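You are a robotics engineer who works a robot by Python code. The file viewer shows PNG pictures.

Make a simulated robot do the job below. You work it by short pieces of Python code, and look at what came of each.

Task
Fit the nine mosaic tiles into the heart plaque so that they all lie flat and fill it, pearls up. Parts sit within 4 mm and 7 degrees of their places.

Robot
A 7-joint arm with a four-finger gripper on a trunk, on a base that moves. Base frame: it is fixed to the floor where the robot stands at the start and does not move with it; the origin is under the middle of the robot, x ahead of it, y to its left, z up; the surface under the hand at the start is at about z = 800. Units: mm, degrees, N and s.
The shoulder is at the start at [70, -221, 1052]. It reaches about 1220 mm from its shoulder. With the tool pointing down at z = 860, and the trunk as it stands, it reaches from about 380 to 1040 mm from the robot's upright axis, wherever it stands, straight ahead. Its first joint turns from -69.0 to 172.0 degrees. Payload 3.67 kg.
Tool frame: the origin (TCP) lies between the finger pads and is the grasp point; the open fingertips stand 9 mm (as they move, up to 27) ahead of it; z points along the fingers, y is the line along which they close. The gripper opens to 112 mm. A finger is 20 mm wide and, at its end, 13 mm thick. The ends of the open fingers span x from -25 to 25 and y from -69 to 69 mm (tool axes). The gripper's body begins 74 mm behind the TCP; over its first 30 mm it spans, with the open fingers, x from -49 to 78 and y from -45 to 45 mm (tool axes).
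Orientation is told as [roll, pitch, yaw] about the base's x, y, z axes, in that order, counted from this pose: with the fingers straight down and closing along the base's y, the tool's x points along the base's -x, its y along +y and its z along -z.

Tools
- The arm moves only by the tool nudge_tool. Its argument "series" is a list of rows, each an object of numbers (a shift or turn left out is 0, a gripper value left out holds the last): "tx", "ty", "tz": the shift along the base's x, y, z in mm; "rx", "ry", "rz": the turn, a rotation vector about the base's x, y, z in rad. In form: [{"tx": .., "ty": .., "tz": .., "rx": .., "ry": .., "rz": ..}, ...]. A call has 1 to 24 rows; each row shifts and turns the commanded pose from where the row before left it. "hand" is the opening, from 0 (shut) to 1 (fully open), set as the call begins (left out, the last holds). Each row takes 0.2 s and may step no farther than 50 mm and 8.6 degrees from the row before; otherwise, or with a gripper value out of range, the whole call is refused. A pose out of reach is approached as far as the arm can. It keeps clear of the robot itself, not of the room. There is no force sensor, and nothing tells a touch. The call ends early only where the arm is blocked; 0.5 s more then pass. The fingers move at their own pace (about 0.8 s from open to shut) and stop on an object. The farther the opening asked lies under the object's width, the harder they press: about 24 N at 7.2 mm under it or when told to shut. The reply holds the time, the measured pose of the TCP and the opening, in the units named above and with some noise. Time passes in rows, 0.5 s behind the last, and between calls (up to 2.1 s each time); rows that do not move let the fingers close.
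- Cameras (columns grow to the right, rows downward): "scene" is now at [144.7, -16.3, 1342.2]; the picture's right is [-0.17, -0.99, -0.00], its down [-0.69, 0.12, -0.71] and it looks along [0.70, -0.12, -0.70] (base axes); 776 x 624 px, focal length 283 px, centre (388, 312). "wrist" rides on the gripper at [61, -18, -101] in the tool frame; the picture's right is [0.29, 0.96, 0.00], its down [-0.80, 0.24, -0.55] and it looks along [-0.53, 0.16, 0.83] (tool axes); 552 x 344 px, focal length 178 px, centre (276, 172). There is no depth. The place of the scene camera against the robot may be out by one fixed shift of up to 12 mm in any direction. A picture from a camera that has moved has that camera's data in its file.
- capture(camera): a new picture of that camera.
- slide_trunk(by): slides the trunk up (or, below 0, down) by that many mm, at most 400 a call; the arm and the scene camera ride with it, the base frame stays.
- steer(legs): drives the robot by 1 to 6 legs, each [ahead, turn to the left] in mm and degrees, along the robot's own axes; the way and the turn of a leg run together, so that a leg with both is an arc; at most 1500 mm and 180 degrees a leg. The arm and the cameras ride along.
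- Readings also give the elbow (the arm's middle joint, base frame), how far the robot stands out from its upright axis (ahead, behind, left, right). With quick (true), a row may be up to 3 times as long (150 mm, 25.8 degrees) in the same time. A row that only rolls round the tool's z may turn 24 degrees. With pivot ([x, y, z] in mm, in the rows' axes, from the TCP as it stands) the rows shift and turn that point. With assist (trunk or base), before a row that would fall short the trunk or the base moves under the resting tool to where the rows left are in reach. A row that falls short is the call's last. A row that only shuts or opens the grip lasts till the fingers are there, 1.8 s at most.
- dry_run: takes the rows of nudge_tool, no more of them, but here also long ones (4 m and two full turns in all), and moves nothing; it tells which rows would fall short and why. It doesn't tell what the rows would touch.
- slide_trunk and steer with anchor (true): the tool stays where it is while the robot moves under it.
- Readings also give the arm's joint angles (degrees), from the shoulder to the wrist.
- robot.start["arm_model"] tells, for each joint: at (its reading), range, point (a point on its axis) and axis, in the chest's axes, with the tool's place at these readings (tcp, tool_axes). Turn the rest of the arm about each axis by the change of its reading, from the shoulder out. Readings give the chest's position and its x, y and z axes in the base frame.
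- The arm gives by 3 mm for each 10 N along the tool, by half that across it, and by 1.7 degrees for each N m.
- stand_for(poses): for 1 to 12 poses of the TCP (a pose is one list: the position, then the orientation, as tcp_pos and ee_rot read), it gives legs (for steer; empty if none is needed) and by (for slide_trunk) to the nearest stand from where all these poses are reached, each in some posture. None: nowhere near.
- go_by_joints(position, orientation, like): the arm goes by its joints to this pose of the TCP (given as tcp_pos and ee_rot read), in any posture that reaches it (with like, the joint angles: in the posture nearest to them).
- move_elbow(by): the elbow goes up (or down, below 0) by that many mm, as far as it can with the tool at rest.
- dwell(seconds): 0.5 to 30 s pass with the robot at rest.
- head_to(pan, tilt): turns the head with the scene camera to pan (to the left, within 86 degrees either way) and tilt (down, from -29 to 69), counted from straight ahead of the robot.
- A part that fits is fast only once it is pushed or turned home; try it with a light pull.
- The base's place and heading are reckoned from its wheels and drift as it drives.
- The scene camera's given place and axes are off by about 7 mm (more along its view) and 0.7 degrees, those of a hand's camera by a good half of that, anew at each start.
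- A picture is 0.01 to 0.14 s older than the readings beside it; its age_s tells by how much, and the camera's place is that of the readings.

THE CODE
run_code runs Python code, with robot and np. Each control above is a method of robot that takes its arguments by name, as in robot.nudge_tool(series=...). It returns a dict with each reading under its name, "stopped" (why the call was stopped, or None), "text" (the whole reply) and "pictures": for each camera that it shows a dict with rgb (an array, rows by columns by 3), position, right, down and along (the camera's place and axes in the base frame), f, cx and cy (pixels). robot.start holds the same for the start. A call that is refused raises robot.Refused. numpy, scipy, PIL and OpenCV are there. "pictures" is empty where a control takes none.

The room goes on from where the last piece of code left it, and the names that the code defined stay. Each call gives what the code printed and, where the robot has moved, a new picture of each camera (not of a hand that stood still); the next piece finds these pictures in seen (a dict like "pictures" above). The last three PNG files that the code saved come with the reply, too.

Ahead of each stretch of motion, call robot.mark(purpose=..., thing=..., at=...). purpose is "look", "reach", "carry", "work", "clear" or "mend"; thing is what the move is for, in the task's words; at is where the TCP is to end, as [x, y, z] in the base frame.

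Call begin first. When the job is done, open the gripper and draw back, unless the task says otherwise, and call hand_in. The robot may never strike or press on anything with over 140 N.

Request:
begin()

```text
The code runs in /workdir/runs/start0.
time: 0.0
tcp_pos: [696.2, -233.2, 1118.2]
ee_rot: [0.0, -0.1, 0.0]
opening: 112.1
joint angles: [162.9, 3.2, 1.5, 101.7, -4.0, -61.3, 2.5]
elbow: [256.3, -250.1, 1540.0]
trunk travel left (down, up): [-500.0, 340.0]
robot x, y, heading: [-0.9, -2.5, -0.1]
stands out: [748.0, 280.0, 300.0, 312.0]
chest position: [-0.1, 0.3, 1051.0]
chest axes: [[1.0, 0.0, -0.0002], [0.0, 1.0, 0.0003], [0.0002, -0.0003, 1.0]]
head pan, tilt: [-9.6, 44.7]
at 0 s; pictures: scene, wrist
```

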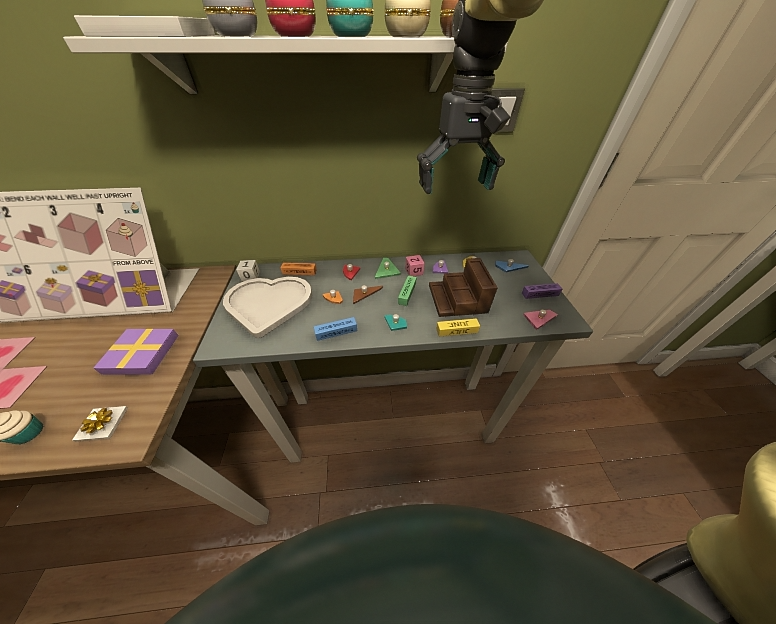

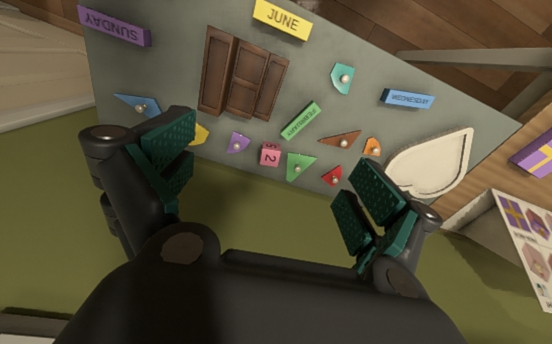

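```python
import numpy as np, cv2
from PIL import Image
print(robot.start.keys())
for k,v in robot.start.items():
    if k not in('pictures','text'): print(k,v)
for c,p in robot.start['pictures'].items():
    print(c,{k:v for k,v in p.items() if k!='rgb'})
S0=robot.start['pictures']['scene']; W0=robot.start['pictures']['wrist']
def crop(p,x0,y0,x1,y1,s,name):
    im=p['rgb'] if isinstance(p,dict) else p
    a=cv2.resize(np.ascontiguousarray(im[y0:y1,x0:x1]),None,fx=s,fy=s,interpolation=cv2.INTER_CUBIC)
    Image.fromarray(a).save(name)
crop(S0,200,230,420,370,6,'a.png')
crop(S0,390,230,610,370,6,'b.png')
crop(W0,60,0,520,220,3,'c.png')
```

```text
dict_keys(['stopped', 'text', 'time', 'tcp_pos', 'ee_rot', 'opening', 'joint angles', 'elbow', 'trunk travel left (down, up)', 'robot x, y, heading', 'stands out', 'chest position', 'chest axes', 'head pan, tilt', 'pictures', 'arm_model'])
stopped None
time 0.0
tcp_pos [696.2, -233.2, 1118.2]
ee_rot [0.0, -0.1, 0.0]
opening 112.1
joint angles [162.9, 3.2, 1.5, 101.7, -4.0, -61.3, 2.5]
elbow [256.3, -250.1, 1540.0]
trunk travel left (down, up) [-500.0, 340.0]
robot x, y, heading [-0.9, -2.5, -0.1]
stands out [748.0, 280.0, 300.0, 312.0]
chest position [-0.1, 0.3, 1051.0]
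chest axes [[1.0, 0.0, -0.0002], [0.0, 1.0, 0.0003], [0.0002, -0.0003, 1.0]]
head pan, tilt [-9.6, 44.7]
arm_model {'at': [162.94, 3.22, 1.55, 101.71, -4.03, -61.35, 2.47], 'range': [[-66.0, 170.0], [-23.0, 147.0], [-147.0, 147.0], [2.0, 144.0], [-164.0, 164.0], [-115.0, 115.0], [-172.0, 172.0]], 'point': [[69.8, -135.9, 0.1], [69.8, -221.2, 0.2], [115.5, -229.9, 149.1], [257.1, -249.3, 485.9], [409.3, -245.3, 444.2], [695.5, -233.0, 287.7], [695.5, -233.0, 232.7]], 'axis': [[0.0, -1.0, 0.0003], [0.956, -0.0001, -0.2933], [0.2928, -0.056, 0.9545], [-0.0093, 0.9981, 0.0614], [0.8768, 0.0377, -0.4794], [0.0431, -0.9991, 0.0003], [0.0001, -0.0003, -1.0]], 'slides': [False, False, False, False, False, False, False], 'tcp': [695.5, -233.1, 66.2], 'tool_axes': [[-1.0, 0.0, -0.0001], [0.0, 1.0, -0.0003], [0.0001, -0.0003, -1.0]]}
scene {'position': array([ 144.7,  -16.3, 1342.2]), 'right': array([-1.665e-01, -9.860e-01, -3.000e-04]), 'down': array([-0.6937,  0.1173, -0.7106]), 'along': array([ 0.7007, -0.1181, -0.7036]), 'f': 283.3, 'cx': 388.0, 'cy': 312.0, 'age_s': 0.022}
wrist {'position': array([ 632.8, -253.1, 1218.7]), 'right': array([-2.895e-01,  9.572e-01,  5.000e-04]), 'down': array([0.797 , 0.2408, 0.5539]), 'along': array([ 0.5302,  0.1607, -0.8326]), 'f': 177.6, 'cx': 276.0, 'cy': 172.0, 'age_s': 0.033}
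at 0 s; pictures: a.png, b.png, c.png
```

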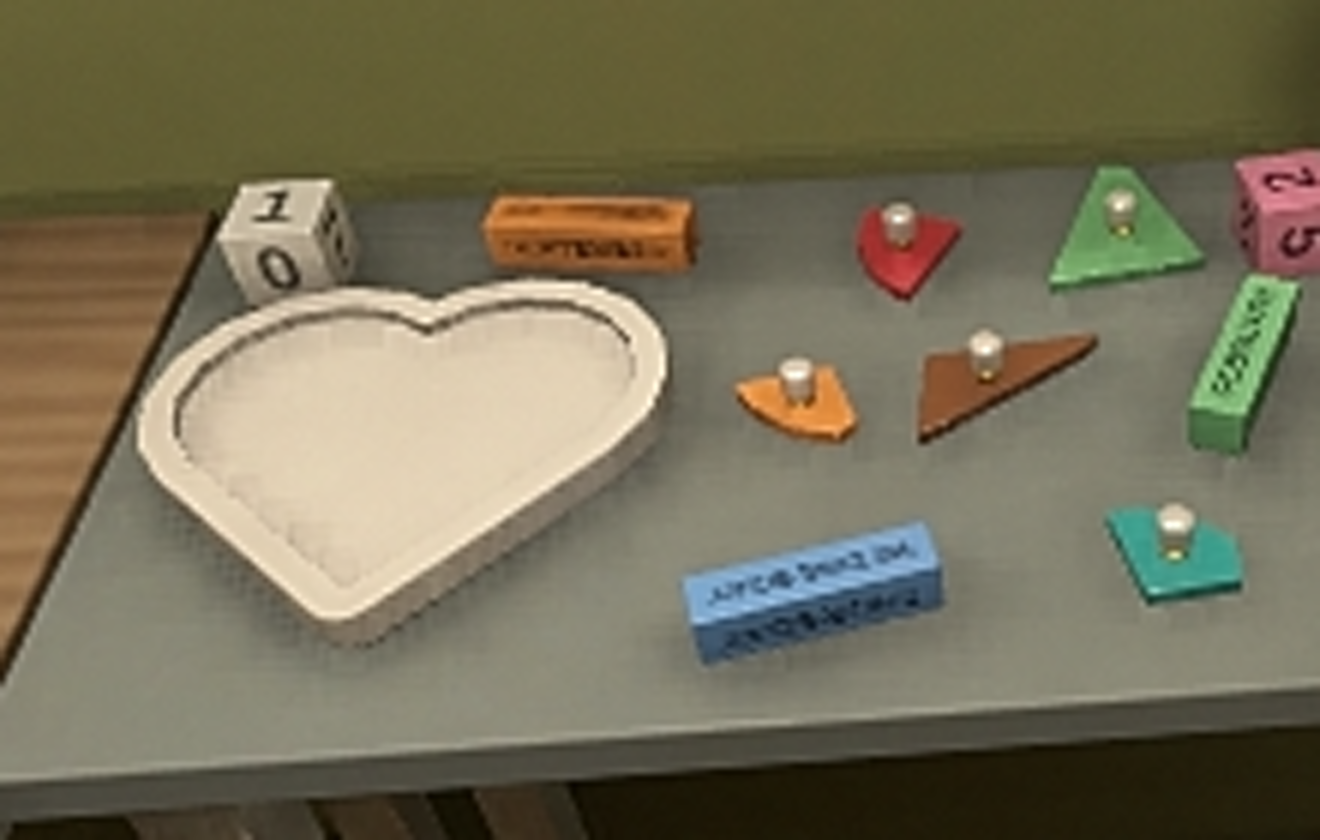

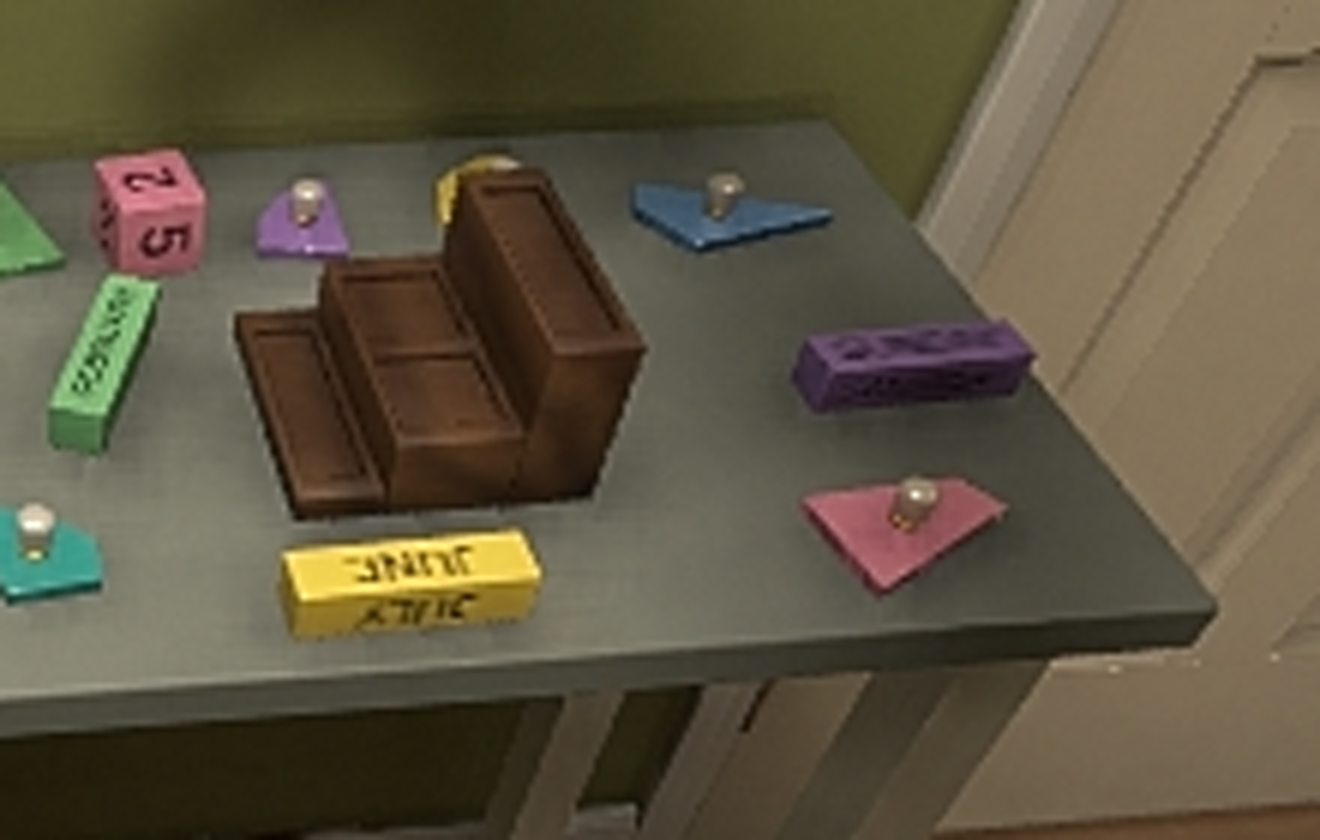

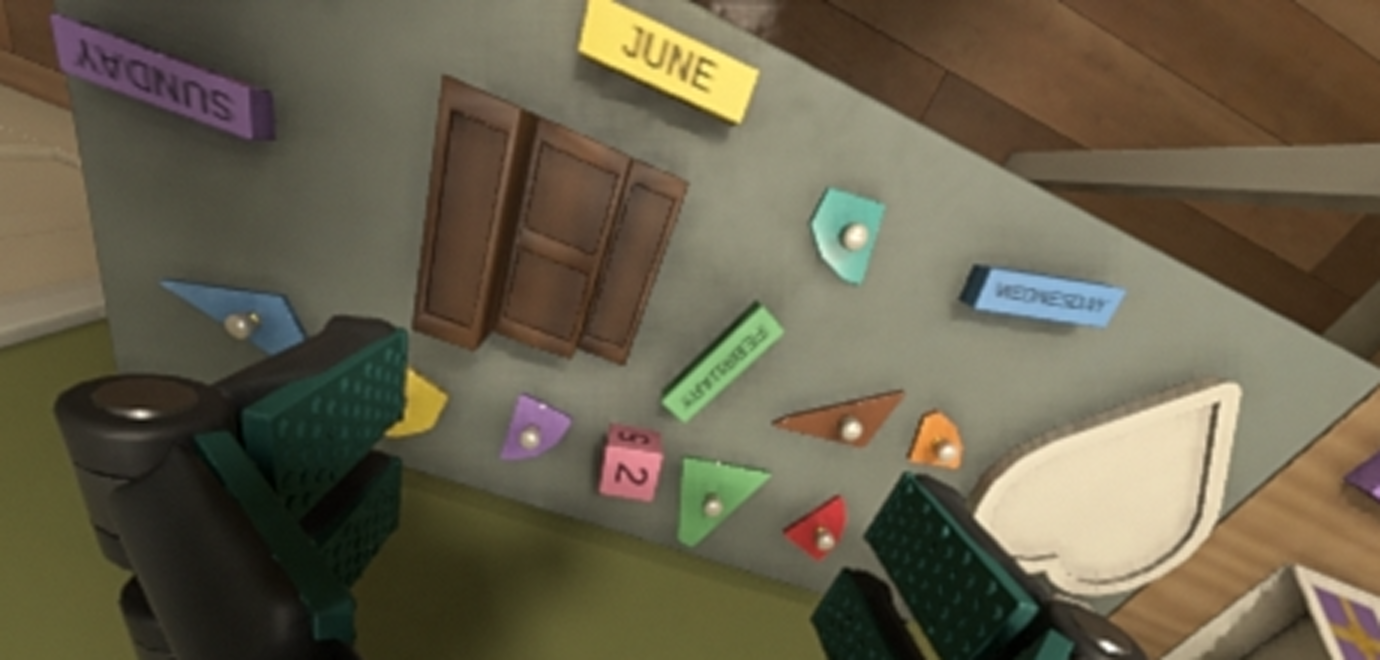

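```python
def ray(p,u,v):
    d=p['along']+p['right']*(u-p['cx'])/p['f']+p['down']*(v-p['cy'])/p['f']
    return d/np.linalg.norm(d)
def hit(p,u,v,z):
    d=ray(p,u,v); return p['position']+d*(z-p['position'][2])/d[2]
def proj(p,P):
    P=np.asarray(P,float)-p['position']
    z=P@p['along']
    return np.stack([p['cx']+p['f']*(P@p['right'])/z,p['cy']+p['f']*(P@p['down'])/z],-1)
def tri(obs):
    A=np.zeros((3,3));b=np.zeros(3)
    for p,u,v in obs:
        d=ray(p,u,v);M=np.eye(3)-np.outer(d,d);A+=M;b+=M@p['position']
    X=np.linalg.solve(A,b)
    return X,[np.round(proj(p,X)-[u,v],1) for p,u,v in obs]
def ortho(p,x0,x1,y0,y1,z,s,rgb=None,off=0.5):
    # picture: up = +x, left = +y
    xs=x1-(np.arange(int((x1-x0)*s))+.5)/s; ys=y1-(np.arange(int((y1-y0)*s))+.5)/s
    X,Y=np.meshgrid(xs,ys,indexing='ij')
    uv=proj(p,np.stack([X,Y,np.full_like(X,z)],-1)).astype(np.float32)-off
    return cv2.remap(p['rgb'] if rgb is None else rgb,uv[...,0],uv[...,1],cv2.INTER_CUBIC)
def save(a,n): Image.fromarray(np.clip(a,0,255).astype(np.uint8)).save(n)
sa=lambda u,v:(S0,200+u/6,230+v/6); sb=lambda u,v:(S0,390+u/6,230+v/6); wc=lambda u,v:(W0,60+u/3,v/3)
for n,o in dict(teal=[sa(1176,520),wc(855,237)],brown=[sa(986,347),wc(851,429)],orange=[sa(797,373),wc(946,452)],red=[sa(899,217),wc(825,541)],green=[sa(1121,203),wc(713,507)],purple=[sb(307,194),wc(530,438)],blue=[sb(726,186),wc(237,325)],
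    browntip=[sa(1097,338),wc(772,424)],browntip2=[sa(921,438),wc(904,391)],bluetip=[sb(832,213),wc(162,283)],hearttip=[sa(335,622),wc(1238,383)],tabcorner=[(S0,194,361),(W0,521,124)]).items():
    print(n,tri(o))
save(ortho(S0,500,950,-620,320,803,1.5),'a.png')
save(ortho(W0,500,950,-620,320,803,1.5),'b.png')
crop(S0,390,60,550,220,6,'c.png')
```

```text
teal (array([ 631.74680408, -116.50320488,  835.24304083]), [array([-0.9, -0.4]), array([-0.8, -1. ])])
brown (array([752.56201638, -52.1902719 , 837.16024942]), [array([-0.,  0.]), array([-0.,  0.])])
orange (array([750.26176275,  33.74364074, 834.30926459]), [array([0.4, 0.4]), array([0.3, 0.5])])
red (array([855.90511831, -20.96324117, 839.45191284]), [array([0.4, 0.4]), array([0.3, 0.6])])
green (array([ 847.85640594, -131.08019989,  842.26800516]), [array([-0.1, -0. ]), array([-0.1, -0.1])])
purple (array([ 826.05071442, -291.42376308,  845.23103948]), [array([-1.1, -0.4]), array([-1.1, -1.1])])
blue (array([ 805.03472911, -506.32885253,  836.57012058]), [array([-2.3,  0.5]), array([-3.8, -1.5])])
browntip (array([ 772.37696761, -106.50336101,  819.30129995]), [array([-0.2, -0.1]), array([-0.2, -0.2])])
browntip2 (array([717.99542236, -17.59763464, 816.83493911]), [array([-0., -0.]), array([-0., -0.])])
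bluetip (array([ 799.37254735, -568.99768666,  815.11799818]), [array([-2.6,  0.8]), array([-4.8, -1.7])])
hearttip (array([638.09132839, 221.6143458 , 824.27283029]), [array([0.7, 0.6]), array([0.6, 0.8])])
tabcorner (array([597.99877841, 359.73824645, 798.19887641]), [array([1.3, 1.2]), array([1.3, 1.3])])
at 0 s; pictures: a.png, b.png, c.png
```

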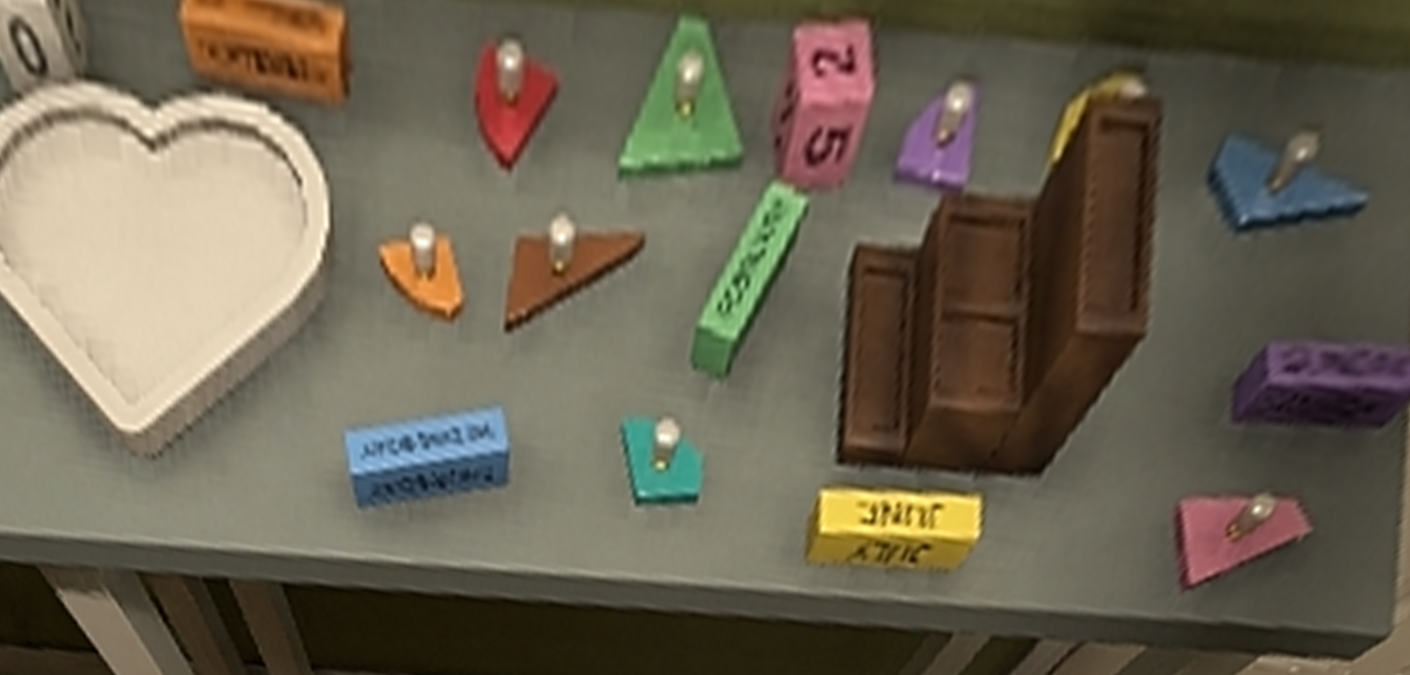

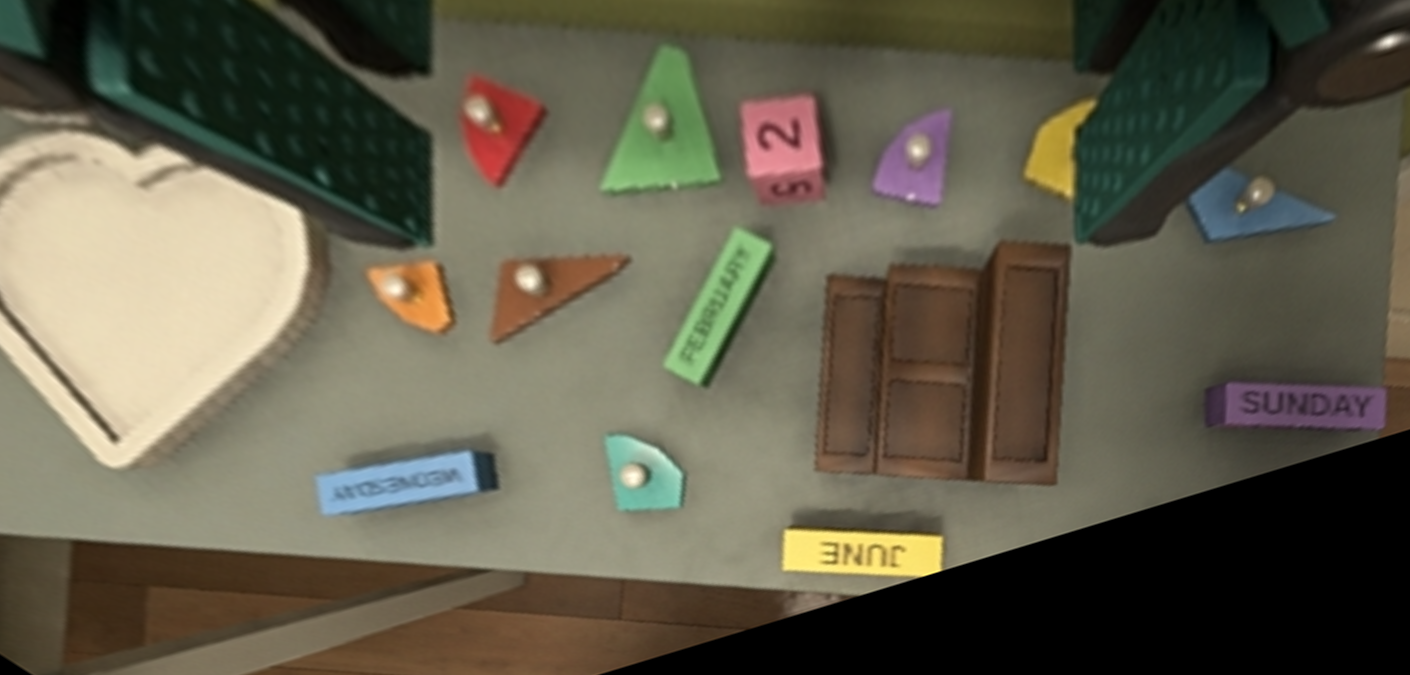

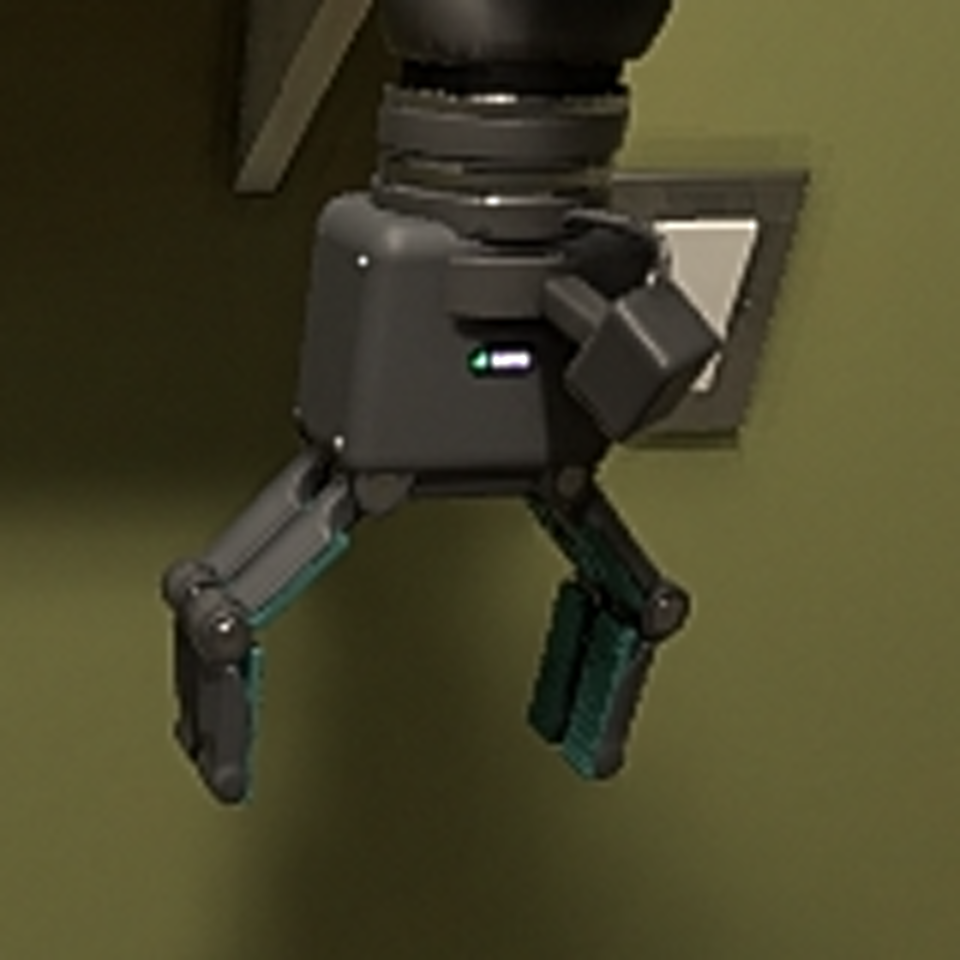

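```python
def cap(cam,n=6):
    ps=[]
    for i in range(n):
        r=robot.capture(camera=cam); p=r['pictures'][cam]; p['rd']={k:v for k,v in r.items() if k not in('pictures','text')}; ps.append(p)
    q=dict(ps[-1]); q['rgb']=np.mean([p['rgb'].astype(np.float32) for p in ps],0)
    for k in('position','right','down','along'): q[k]=np.mean([p[k] for p in ps],0)
    q['all']=ps
    return q
W1=cap('wrist',8); S1=cap('scene',8)
for p in W1['all']: print(p['position'],p['right'],p['along'],p['rd'].get('tcp_pos'),p['rd'].get('ee_rot'),p['rd'].get('time'),p['rd'].get('joint angles'))
for p in S1['all'][:3]: print(p['position'],p['right'],p['along'])
print(np.std([p['rgb'].astype(float) for p in W1['all']],0).mean(),np.std([p['rgb'].astype(float) for p in S1['all']],0).mean())
save(ortho(W1,580,930,-200,360,805,2.5),'a.png')
save(ortho(S1,600,930,60,390,820,4),'b.png')
save(cv2.resize(W1['rgb'][100:220,200:480],None,fx=5,fy=5,interpolation=cv2.INTER_NEAREST),'c.png')
```

```text
[ 632.8 -253.1 1218.7] [-2.895e-01  9.572e-01  5.000e-04] [ 0.5302  0.1607 -0.8326] None None None None
[ 632.8 -253.1 1218.7] [-2.895e-01  9.572e-01  5.000e-04] [ 0.5302  0.1607 -0.8326] None None None None
[ 632.8 -253.1 1218.7] [-2.895e-01  9.572e-01  5.000e-04] [ 0.5302  0.1607 -0.8326] None None None None
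[ 632.8 -253.1 1218.7] [-2.895e-01  9.572e-01  5.000e-04] [ 0.5302  0.1607 -0.8326] None None None None
[ 632.8 -253.1 1218.7] [-2.895e-01  9.572e-01  5.000e-04] [ 0.5302  0.1607 -0.8326] None None None None
[ 632.8 -253.1 1218.7] [-2.895e-01  9.572e-01  5.000e-04] [ 0.5302  0.1607 -0.8326] None None None None
[ 632.8 -253.1 1218.7] [-2.895e-01  9.572e-01  5.000e-04] [ 0.5302  0.1607 -0.8326] None None None None
[ 632.8 -253.1 1218.7] [-2.895e-01  9.572e-01  5.000e-04] [ 0.5302  0.1607 -0.8326] None None None None
[ 144.7  -16.3 1342.2] [-1.665e-01 -9.860e-01 -3.000e-04] [ 0.7007 -0.1181 -0.7036]
[ 144.7  -16.3 1342.2] [-1.665e-01 -9.860e-01 -3.000e-04] [ 0.7007 -0.1181 -0.7036]
[ 144.7  -16.3 1342.2] [-1.665e-01 -9.860e-01 -3.000e-04] [ 0.7007 -0.1181 -0.7036]
4.0987471235273585 0.7000470616131674
at 0 s; pictures: a.png, b.png, c.png
```

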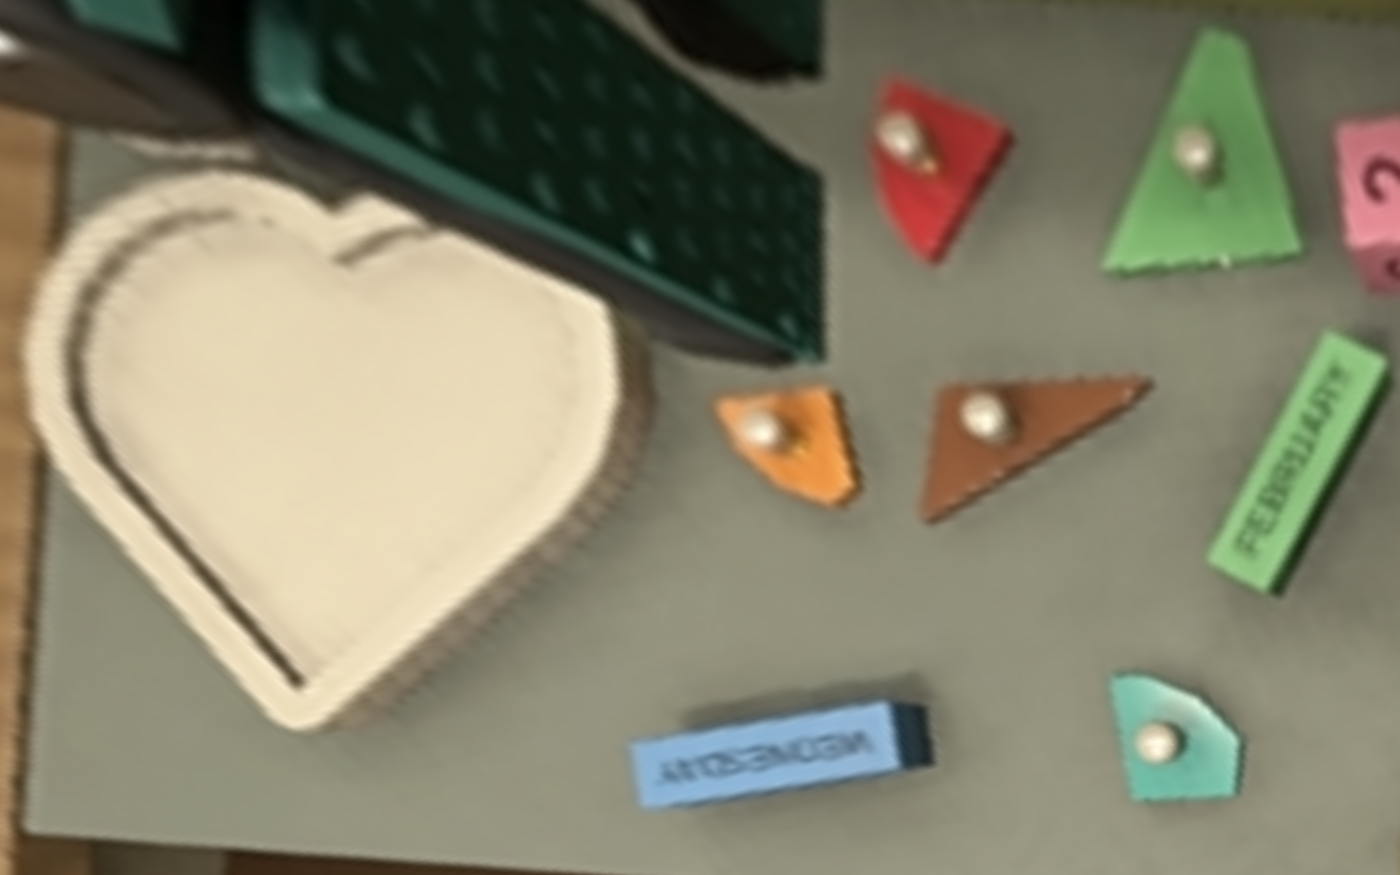

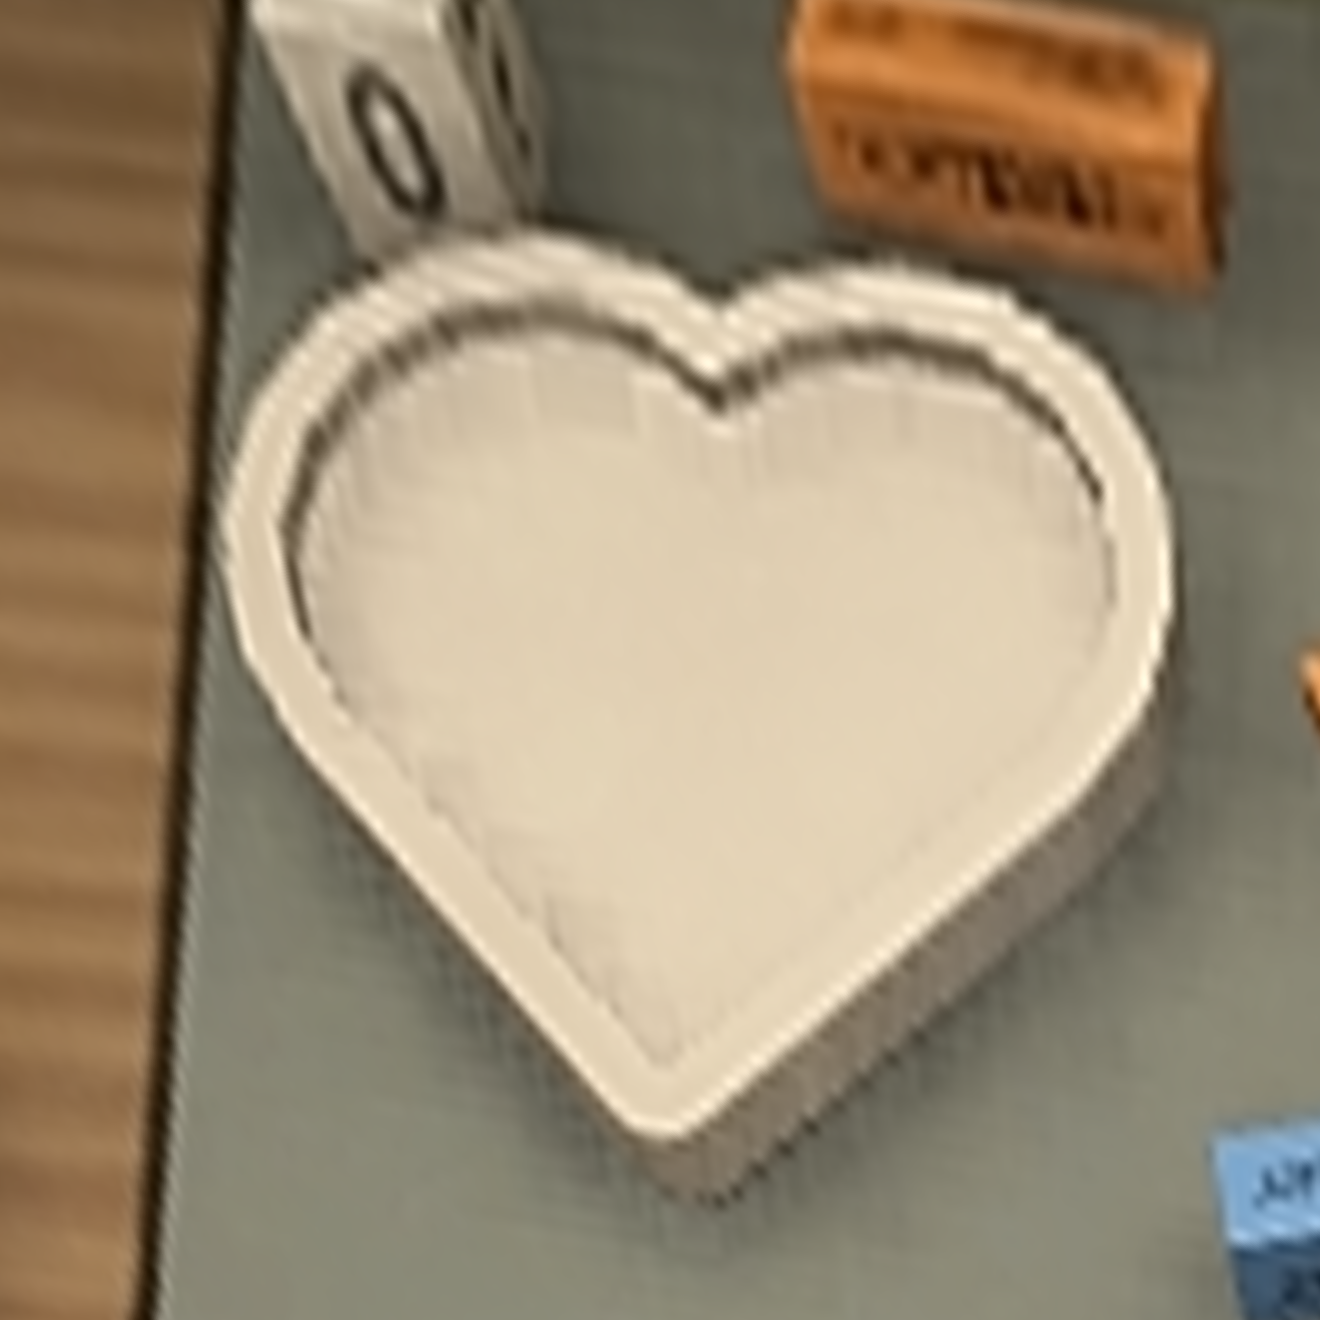

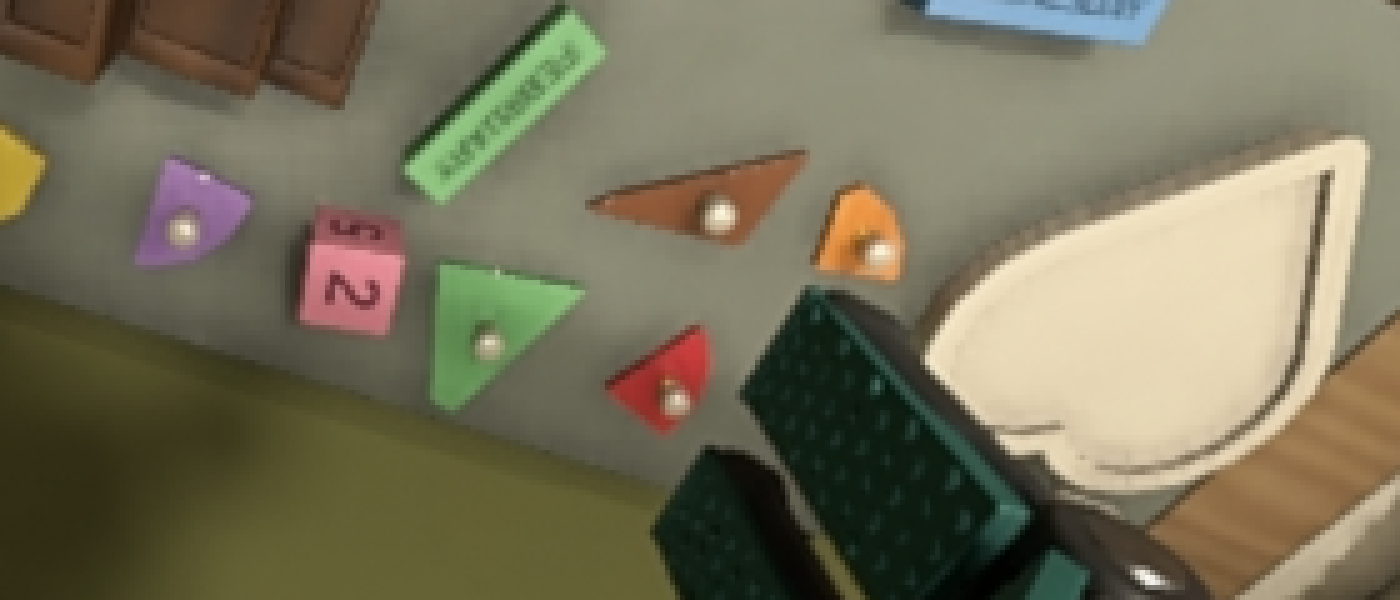

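```python
from PIL import ImageDraw
C0=dict(red=(868,-10),green=(862,-125),orange=(755,42),brown=(755,-52),teal=(635,-108),purple=(845,-292),yellow=(852,-392),blue=(815,-520),pink=(595,-505))
def panel(p,c,z,h=55,s=4,label='',polys=(),grid=True):
    a=np.clip(ortho(p,c[0]-h,c[0]+h,c[1]-h,c[1]+h,z,s),0,255).astype(np.uint8)
    im=Image.fromarray(a);d=ImageDraw.Draw(im)
    d.text((3,3),label,fill=(255,255,255))
    f=lambda P:((c[1]+h-P[1])*s-.5,(c[0]+h-P[0])*s-.5)
    for P,col in polys:
        d.line([f(q) for q in list(P)+[P[0]]],fill=col,width=1)
    return np.array(im)
def grid(ims,n):
    while len(ims)%n: ims.append(np.zeros_like(ims[0]))
    return np.vstack([np.hstack(ims[i:i+n]) for i in range(0,len(ims),n)])
save(grid([panel(W1 if k!='pink' else S1,c,805,label=k) for k,c in C0.items()],3),'a.png')
save(grid([panel(S1,c,805,label=k) for k,c in C0.items()],3),'b.png')
```

```text
at 0 s; pictures: a.png, b.png
```

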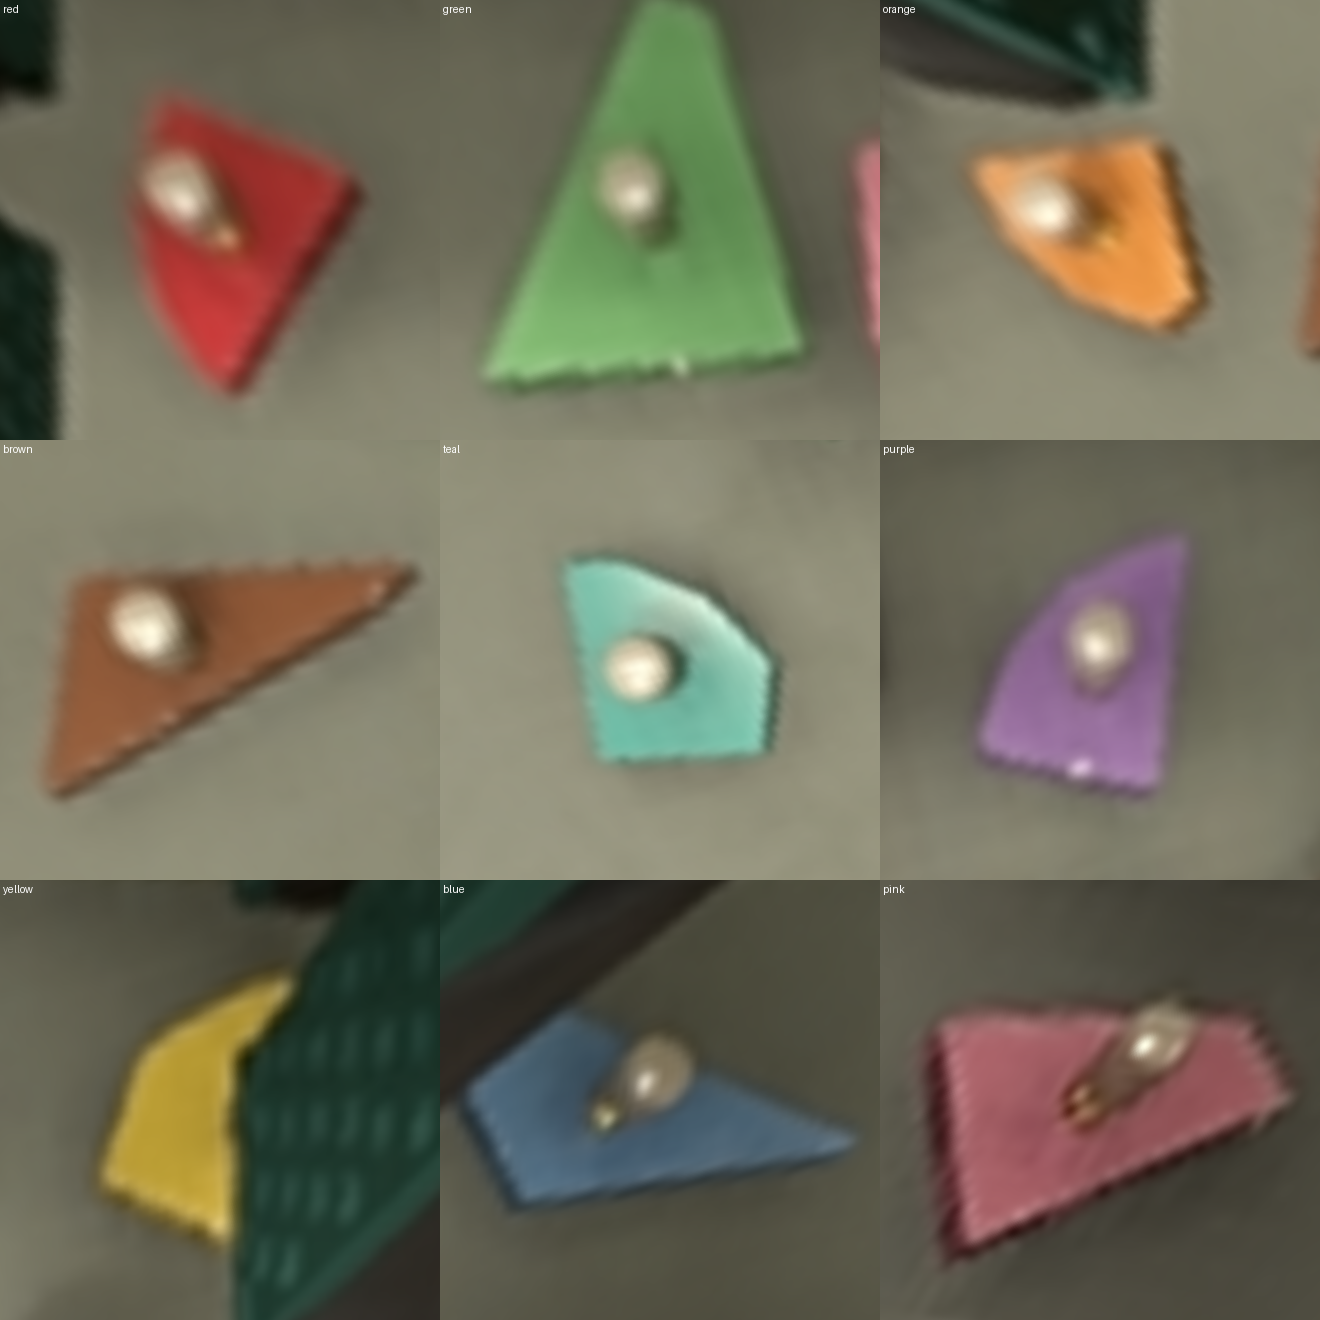

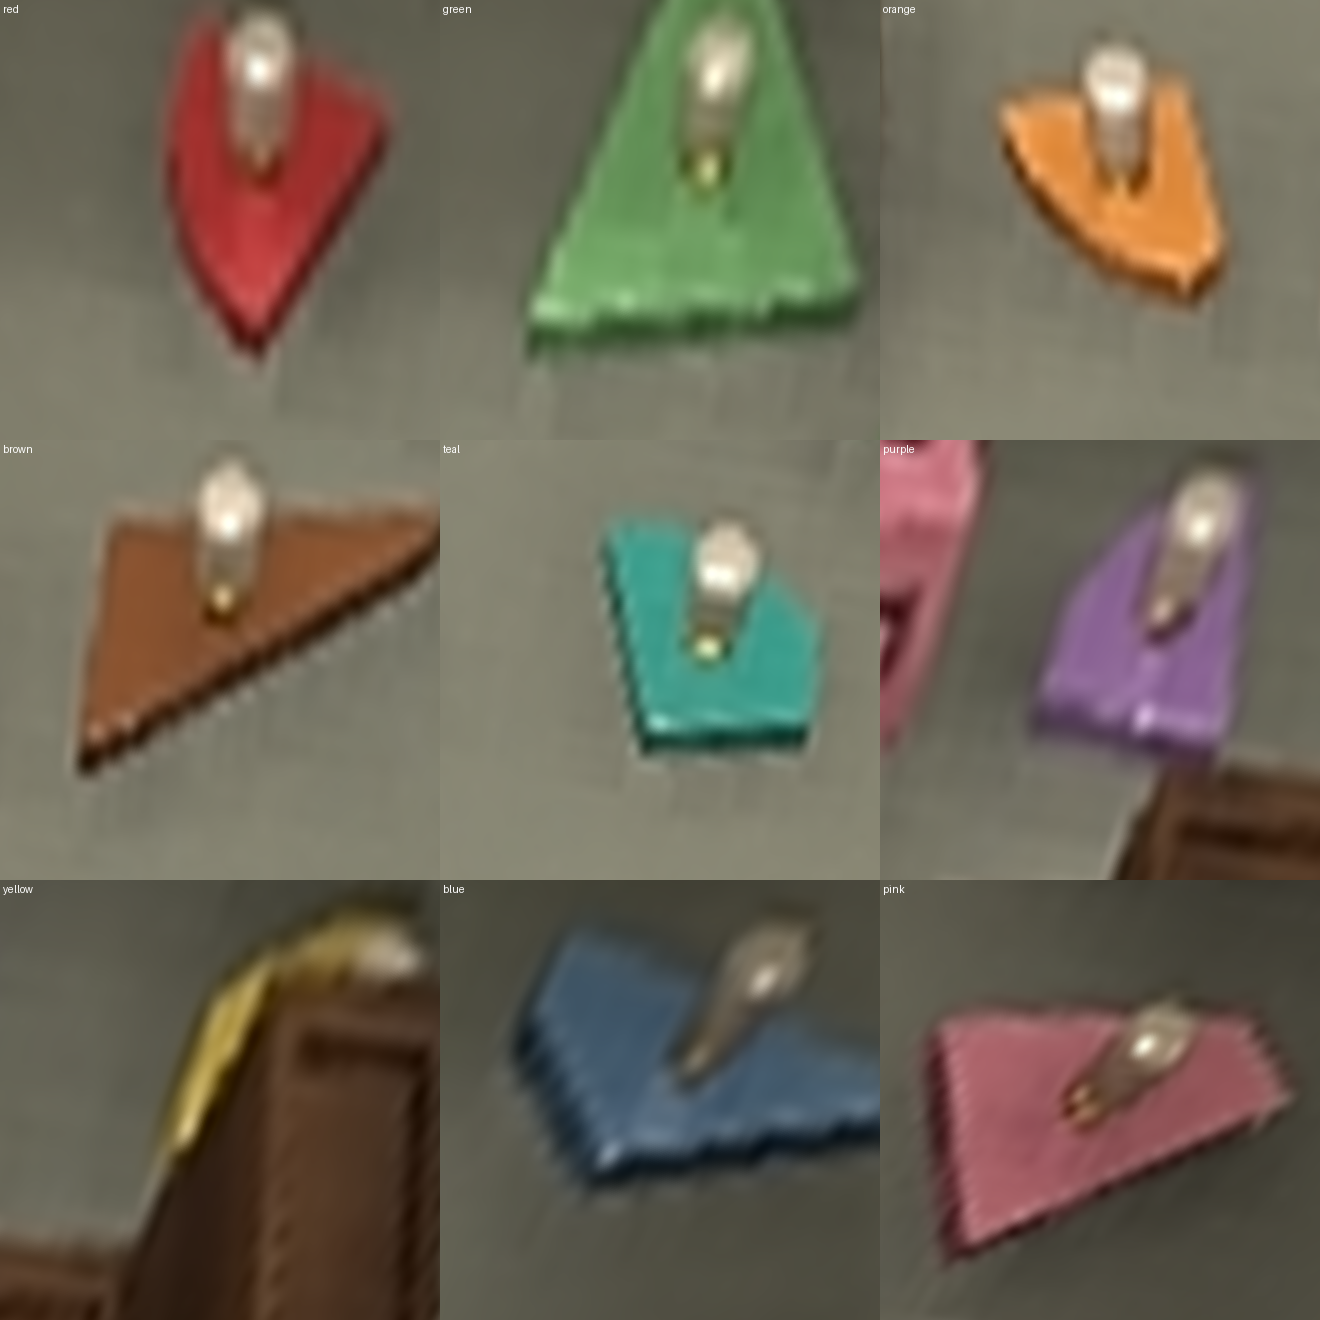

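```python
px=dict(red=[(160,90),(355,180),(230,392),(175,335),(138,260),(135,180)],
green=[(650,-5),(710,12),(803,350),(485,378)],
orange=[(972,160),(1162,142),(1200,297),(1168,327),(1075,297),(1005,232)],
brown=[(75,578),(415,568),(47,795)],
teal=[(567,560),(620,560),(710,600),(772,662),(765,750),(600,760)],
purple=[(1187,535),(1160,790),(980,752),(1005,665),(1070,585)],
blue=[(560,1010),(858,1140),(515,1203),(470,1095)],
pink=[(942,1020),(1248,1015),(1290,1098),(965,1245)])
names=list(C0)
P0={}
for k,v in px.items():
    i=names.index(k);c=C0[k];v=np.array(v,float)-[440*(i%3),440*(i//3)]
    P0[k]=np.stack([c[0]+55-v[:,1]/4,c[1]+55-v[:,0]/4],1)[::-1]  # ccw
def area(P): return .5*np.sum(P[:,0]*np.roll(P[:,1],-1)-P[:,1]*np.roll(P[:,0],-1))
def cent(P):
    Q=np.roll(P,-1,0);c=P[:,0]*Q[:,1]-P[:,1]*Q[:,0];return ((P+Q)*c[:,None]).sum(0)/(3*c.sum())
def R2(a): a=np.radians(a);return np.array([[np.cos(a),-np.sin(a)],[np.sin(a),np.cos(a)]])
print({k:round(area(P)) for k,P in P0.items()})
from scipy import ndimage as ndi
from scipy.optimize import minimize,least_squares
# heart frame: x up (to the lobes), y left
s=2;N=260*s
def ras(P):
    m=np.zeros((N,N),np.uint8);q=np.stack([(130-P[:,1])*s,(100-P[:,0])*s],1)
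    cv2.fillPoly(m,[np.round(q*16).astype(np.int32)],1,shift=4);return m
def heart(r,a,L,n=40):
    t0=np.arctan2(-a,np.sqrt(r*r-a*a)); D=np.hypot(L,a); t1=np.arctan2(-a,-L)%(2*np.pi)-np.arccos(r/D)
    t=np.linspace(t0,t1,n);A=np.stack([r*np.cos(t),a+r*np.sin(t)],1)
    return np.vstack([A,[[-L,0]],(A*[1,-1])[::-1][:-1]])
H=heart(63.5,40.7,123);print(area(H))
hm=ras(H)
def sdf_poly(P,X):
    e=np.roll(P,-1,0)-P;n=np.stack([e[:,1],-e[:,0]],1)/np.linalg.norm(e,axis=1)[:,None]
    return (X@n.T-(P*n).sum(1)).max(1)
def samp(P,d=4):
    return np.vstack([np.linspace(a,b,max(2,int(np.linalg.norm(b-a)/d)+1),endpoint=False) for a,b in zip(P,np.roll(P,-1,0))])
Hs=(ndi.distance_transform_edt(1-hm)-ndi.distance_transform_edt(hm))/s
def hsdf(X): return ndi.map_coordinates(Hs,[(100-X[:,0])*s,(130-X[:,1])*s],order=1,mode='nearest')
L0={k:P-cent(P) for k,P in P0.items()};SM={k:np.vstack([samp(P),samp(P*.5,10),[[0,0]]]) for k,P in L0.items()}
def res(x,ks,g=1.):
    x=x.reshape(-1,3);Ps=[L0[k]@R2(p[2]).T+p[:2] for k,p in zip(ks,x)];Ss=[SM[k]@R2(p[2]).T+p[:2] for k,p in zip(ks,x)]
    r=[np.maximum(hsdf(S)+g,0) for S in Ss]
    for i in range(len(ks)):
        for j in range(len(ks)):
            if i!=j:r.append(np.maximum(g*1.5-sdf_poly(Ps[j],Ss[i]),0))
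    return np.concatenate(r)
def al(k,i,j,Pi,Pj):
    a=L0[k][j]-L0[k][i];b=np.subtract(Pj,Pi);an=np.degrees(np.arctan2(b[1],b[0])-np.arctan2(a[1],a[0]))
    return [*(np.array(Pi)-R2(an)@L0[k][i]),an]
for k in L0: print(k,np.round(L0[k]).tolist())
x=np.array([al('teal',2,5,(47,1),(60,57)),al('red',5,3,(59,60),(0,103)),al('orange',2,5,(47,-1),(58,-64)),al('purple',2,4,(57,-66),(-5,-103))])
ks=['teal','red','orange','purple']
x=least_squares(res,x.ravel(),args=(ks,)).x.reshape(-1,3);print(x)
COL=dict(red=(200,40,40),green=(90,170,80),orange=(240,150,50),brown=(140,85,50),teal=(60,180,160),purple=(160,100,190),yellow=(230,200,50),blue=(70,110,170),pink=(220,110,140))
def draw(polys,H,s=4):
    im=Image.new('RGB',(240*s,220*s),'white');d=ImageDraw.Draw(im);f=lambda P:[((120-q[1])*s,(80-q[0])*s) for q in P]
    d.polygon(f(H),fill=(230,220,200),outline='black')
    for k,P in polys.items(): d.polygon(f(P),fill=COL[k],outline='black')
    return np.array(im)
save(draw({k:L0[k]@R2(p[2]).T+p[:2] for k,p in zip(ks,x)},H),'a.png')
x4=x.copy()
```

```text
{'red': 2357, 'green': 4246, 'orange': 1684, 'brown': 2297, 'teal': 1893, 'purple': 2051, 'blue': 2403, 'pink': 3191}
26640.9906927504
red [[12.0, 23.0], [-8.0, 22.0], [-27.0, 13.0], [-41.0, -1.0], [12.0, -32.0], [35.0, 16.0]]
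green [[-38.0, 43.0], [-31.0, -37.0], [53.0, -13.0], [57.0, 2.0]]
orange [[-2.0, 24.0], [-18.0, 6.0], [-25.0, -17.0], [-18.0, -25.0], [21.0, -16.0], [16.0, 32.0]]
brown [[-37.0, 33.0], [20.0, -59.0], [17.0, 26.0]]
teal [[-23.0, 16.0], [-21.0, -25.0], [1.0, -27.0], [17.0, -11.0], [27.0, 11.0], [27.0, 25.0]]
purple [[23.0, 7.0], [3.0, 23.0], [-19.0, 29.0], [-29.0, -16.0], [35.0, -22.0]]
blue [[5.0, 38.0], [-22.0, 27.0], [-6.0, -59.0], [26.0, 15.0]]
pink [[-36.0, 31.0], [1.0, -50.0], [22.0, -40.0], [20.0, 37.0]]
[[  38.71317222   27.18559454   10.38532381]
 [  23.80442368   72.51733351  314.31538246]
 [  43.02589212  -31.05967863 -127.60509268]
 [  23.33910552  -75.15985151 -105.52487613]]
at 0 s; pictures: a.png
```

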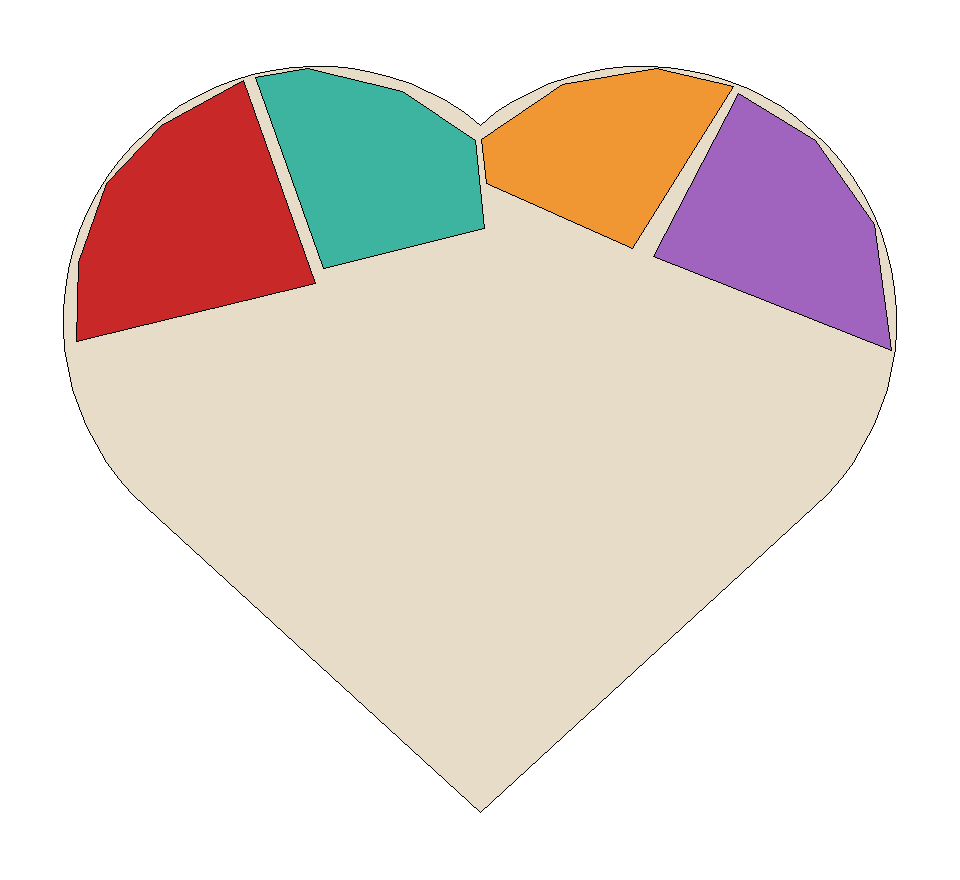

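```python
import time
fixed={k:L0[k]@R2(p[2]).T+p[:2] for k,p in zip(ks,x4)}
rest=['green','brown','blue','pink']
def res2(x,g=.7):
    x=x.reshape(-1,3);Ps=[L0[k]@R2(p[2]).T+p[:2] for k,p in zip(rest,x)];Ss=[SM[k][::2]@R2(p[2]).T+p[:2] for k,p in zip(rest,x)]
    A=np.vstack(Ss);idx=np.concatenate([[i]*len(S) for i,S in enumerate(Ss)])
    r=[np.maximum(hsdf(A)+g,0)]+[np.maximum(g*2-sdf_poly(P,A),0) for P in fixed.values()]
    r+=[np.maximum(g*2-sdf_poly(P,A),0)*(idx!=i) for i,P in enumerate(Ps)]
    return np.concatenate(r)
rng=np.random.default_rng(0);out=[];t0=time.time()
while time.time()-t0<50:
    x=np.array([[rng.uniform(-85,5),rng.uniform(-65,65),rng.uniform(0,360)] for _ in rest])
    r=least_squares(res2,x.ravel(),max_nfev=25);out.append((r.cost,r.x.reshape(-1,3)))
out.sort(key=lambda t:t[0]);print(len(out),[round(o[0],1) for o in out[:20]])
save(grid([draw({**fixed,**{k:L0[k]@R2(p[2]).T+p[:2] for k,p in zip(rest,o[1])}},H,s=1) for o in out[:20]],5),'a.png')
```

```text
215 [np.float64(0.0), np.float64(2.5), np.float64(6.1), np.float64(7.2), np.float64(8.9), np.float64(9.0), np.float64(14.4), np.float64(30.5), np.float64(39.4), np.float64(40.8), np.float64(42.2), np.float64(46.0), np.float64(49.4), np.float64(65.1), np.float64(66.2), np.float64(78.4), np.float64(83.0), np.float64(90.1), np.float64(105.3), np.float64(110.0)]
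at 0 s; pictures: a.png
```

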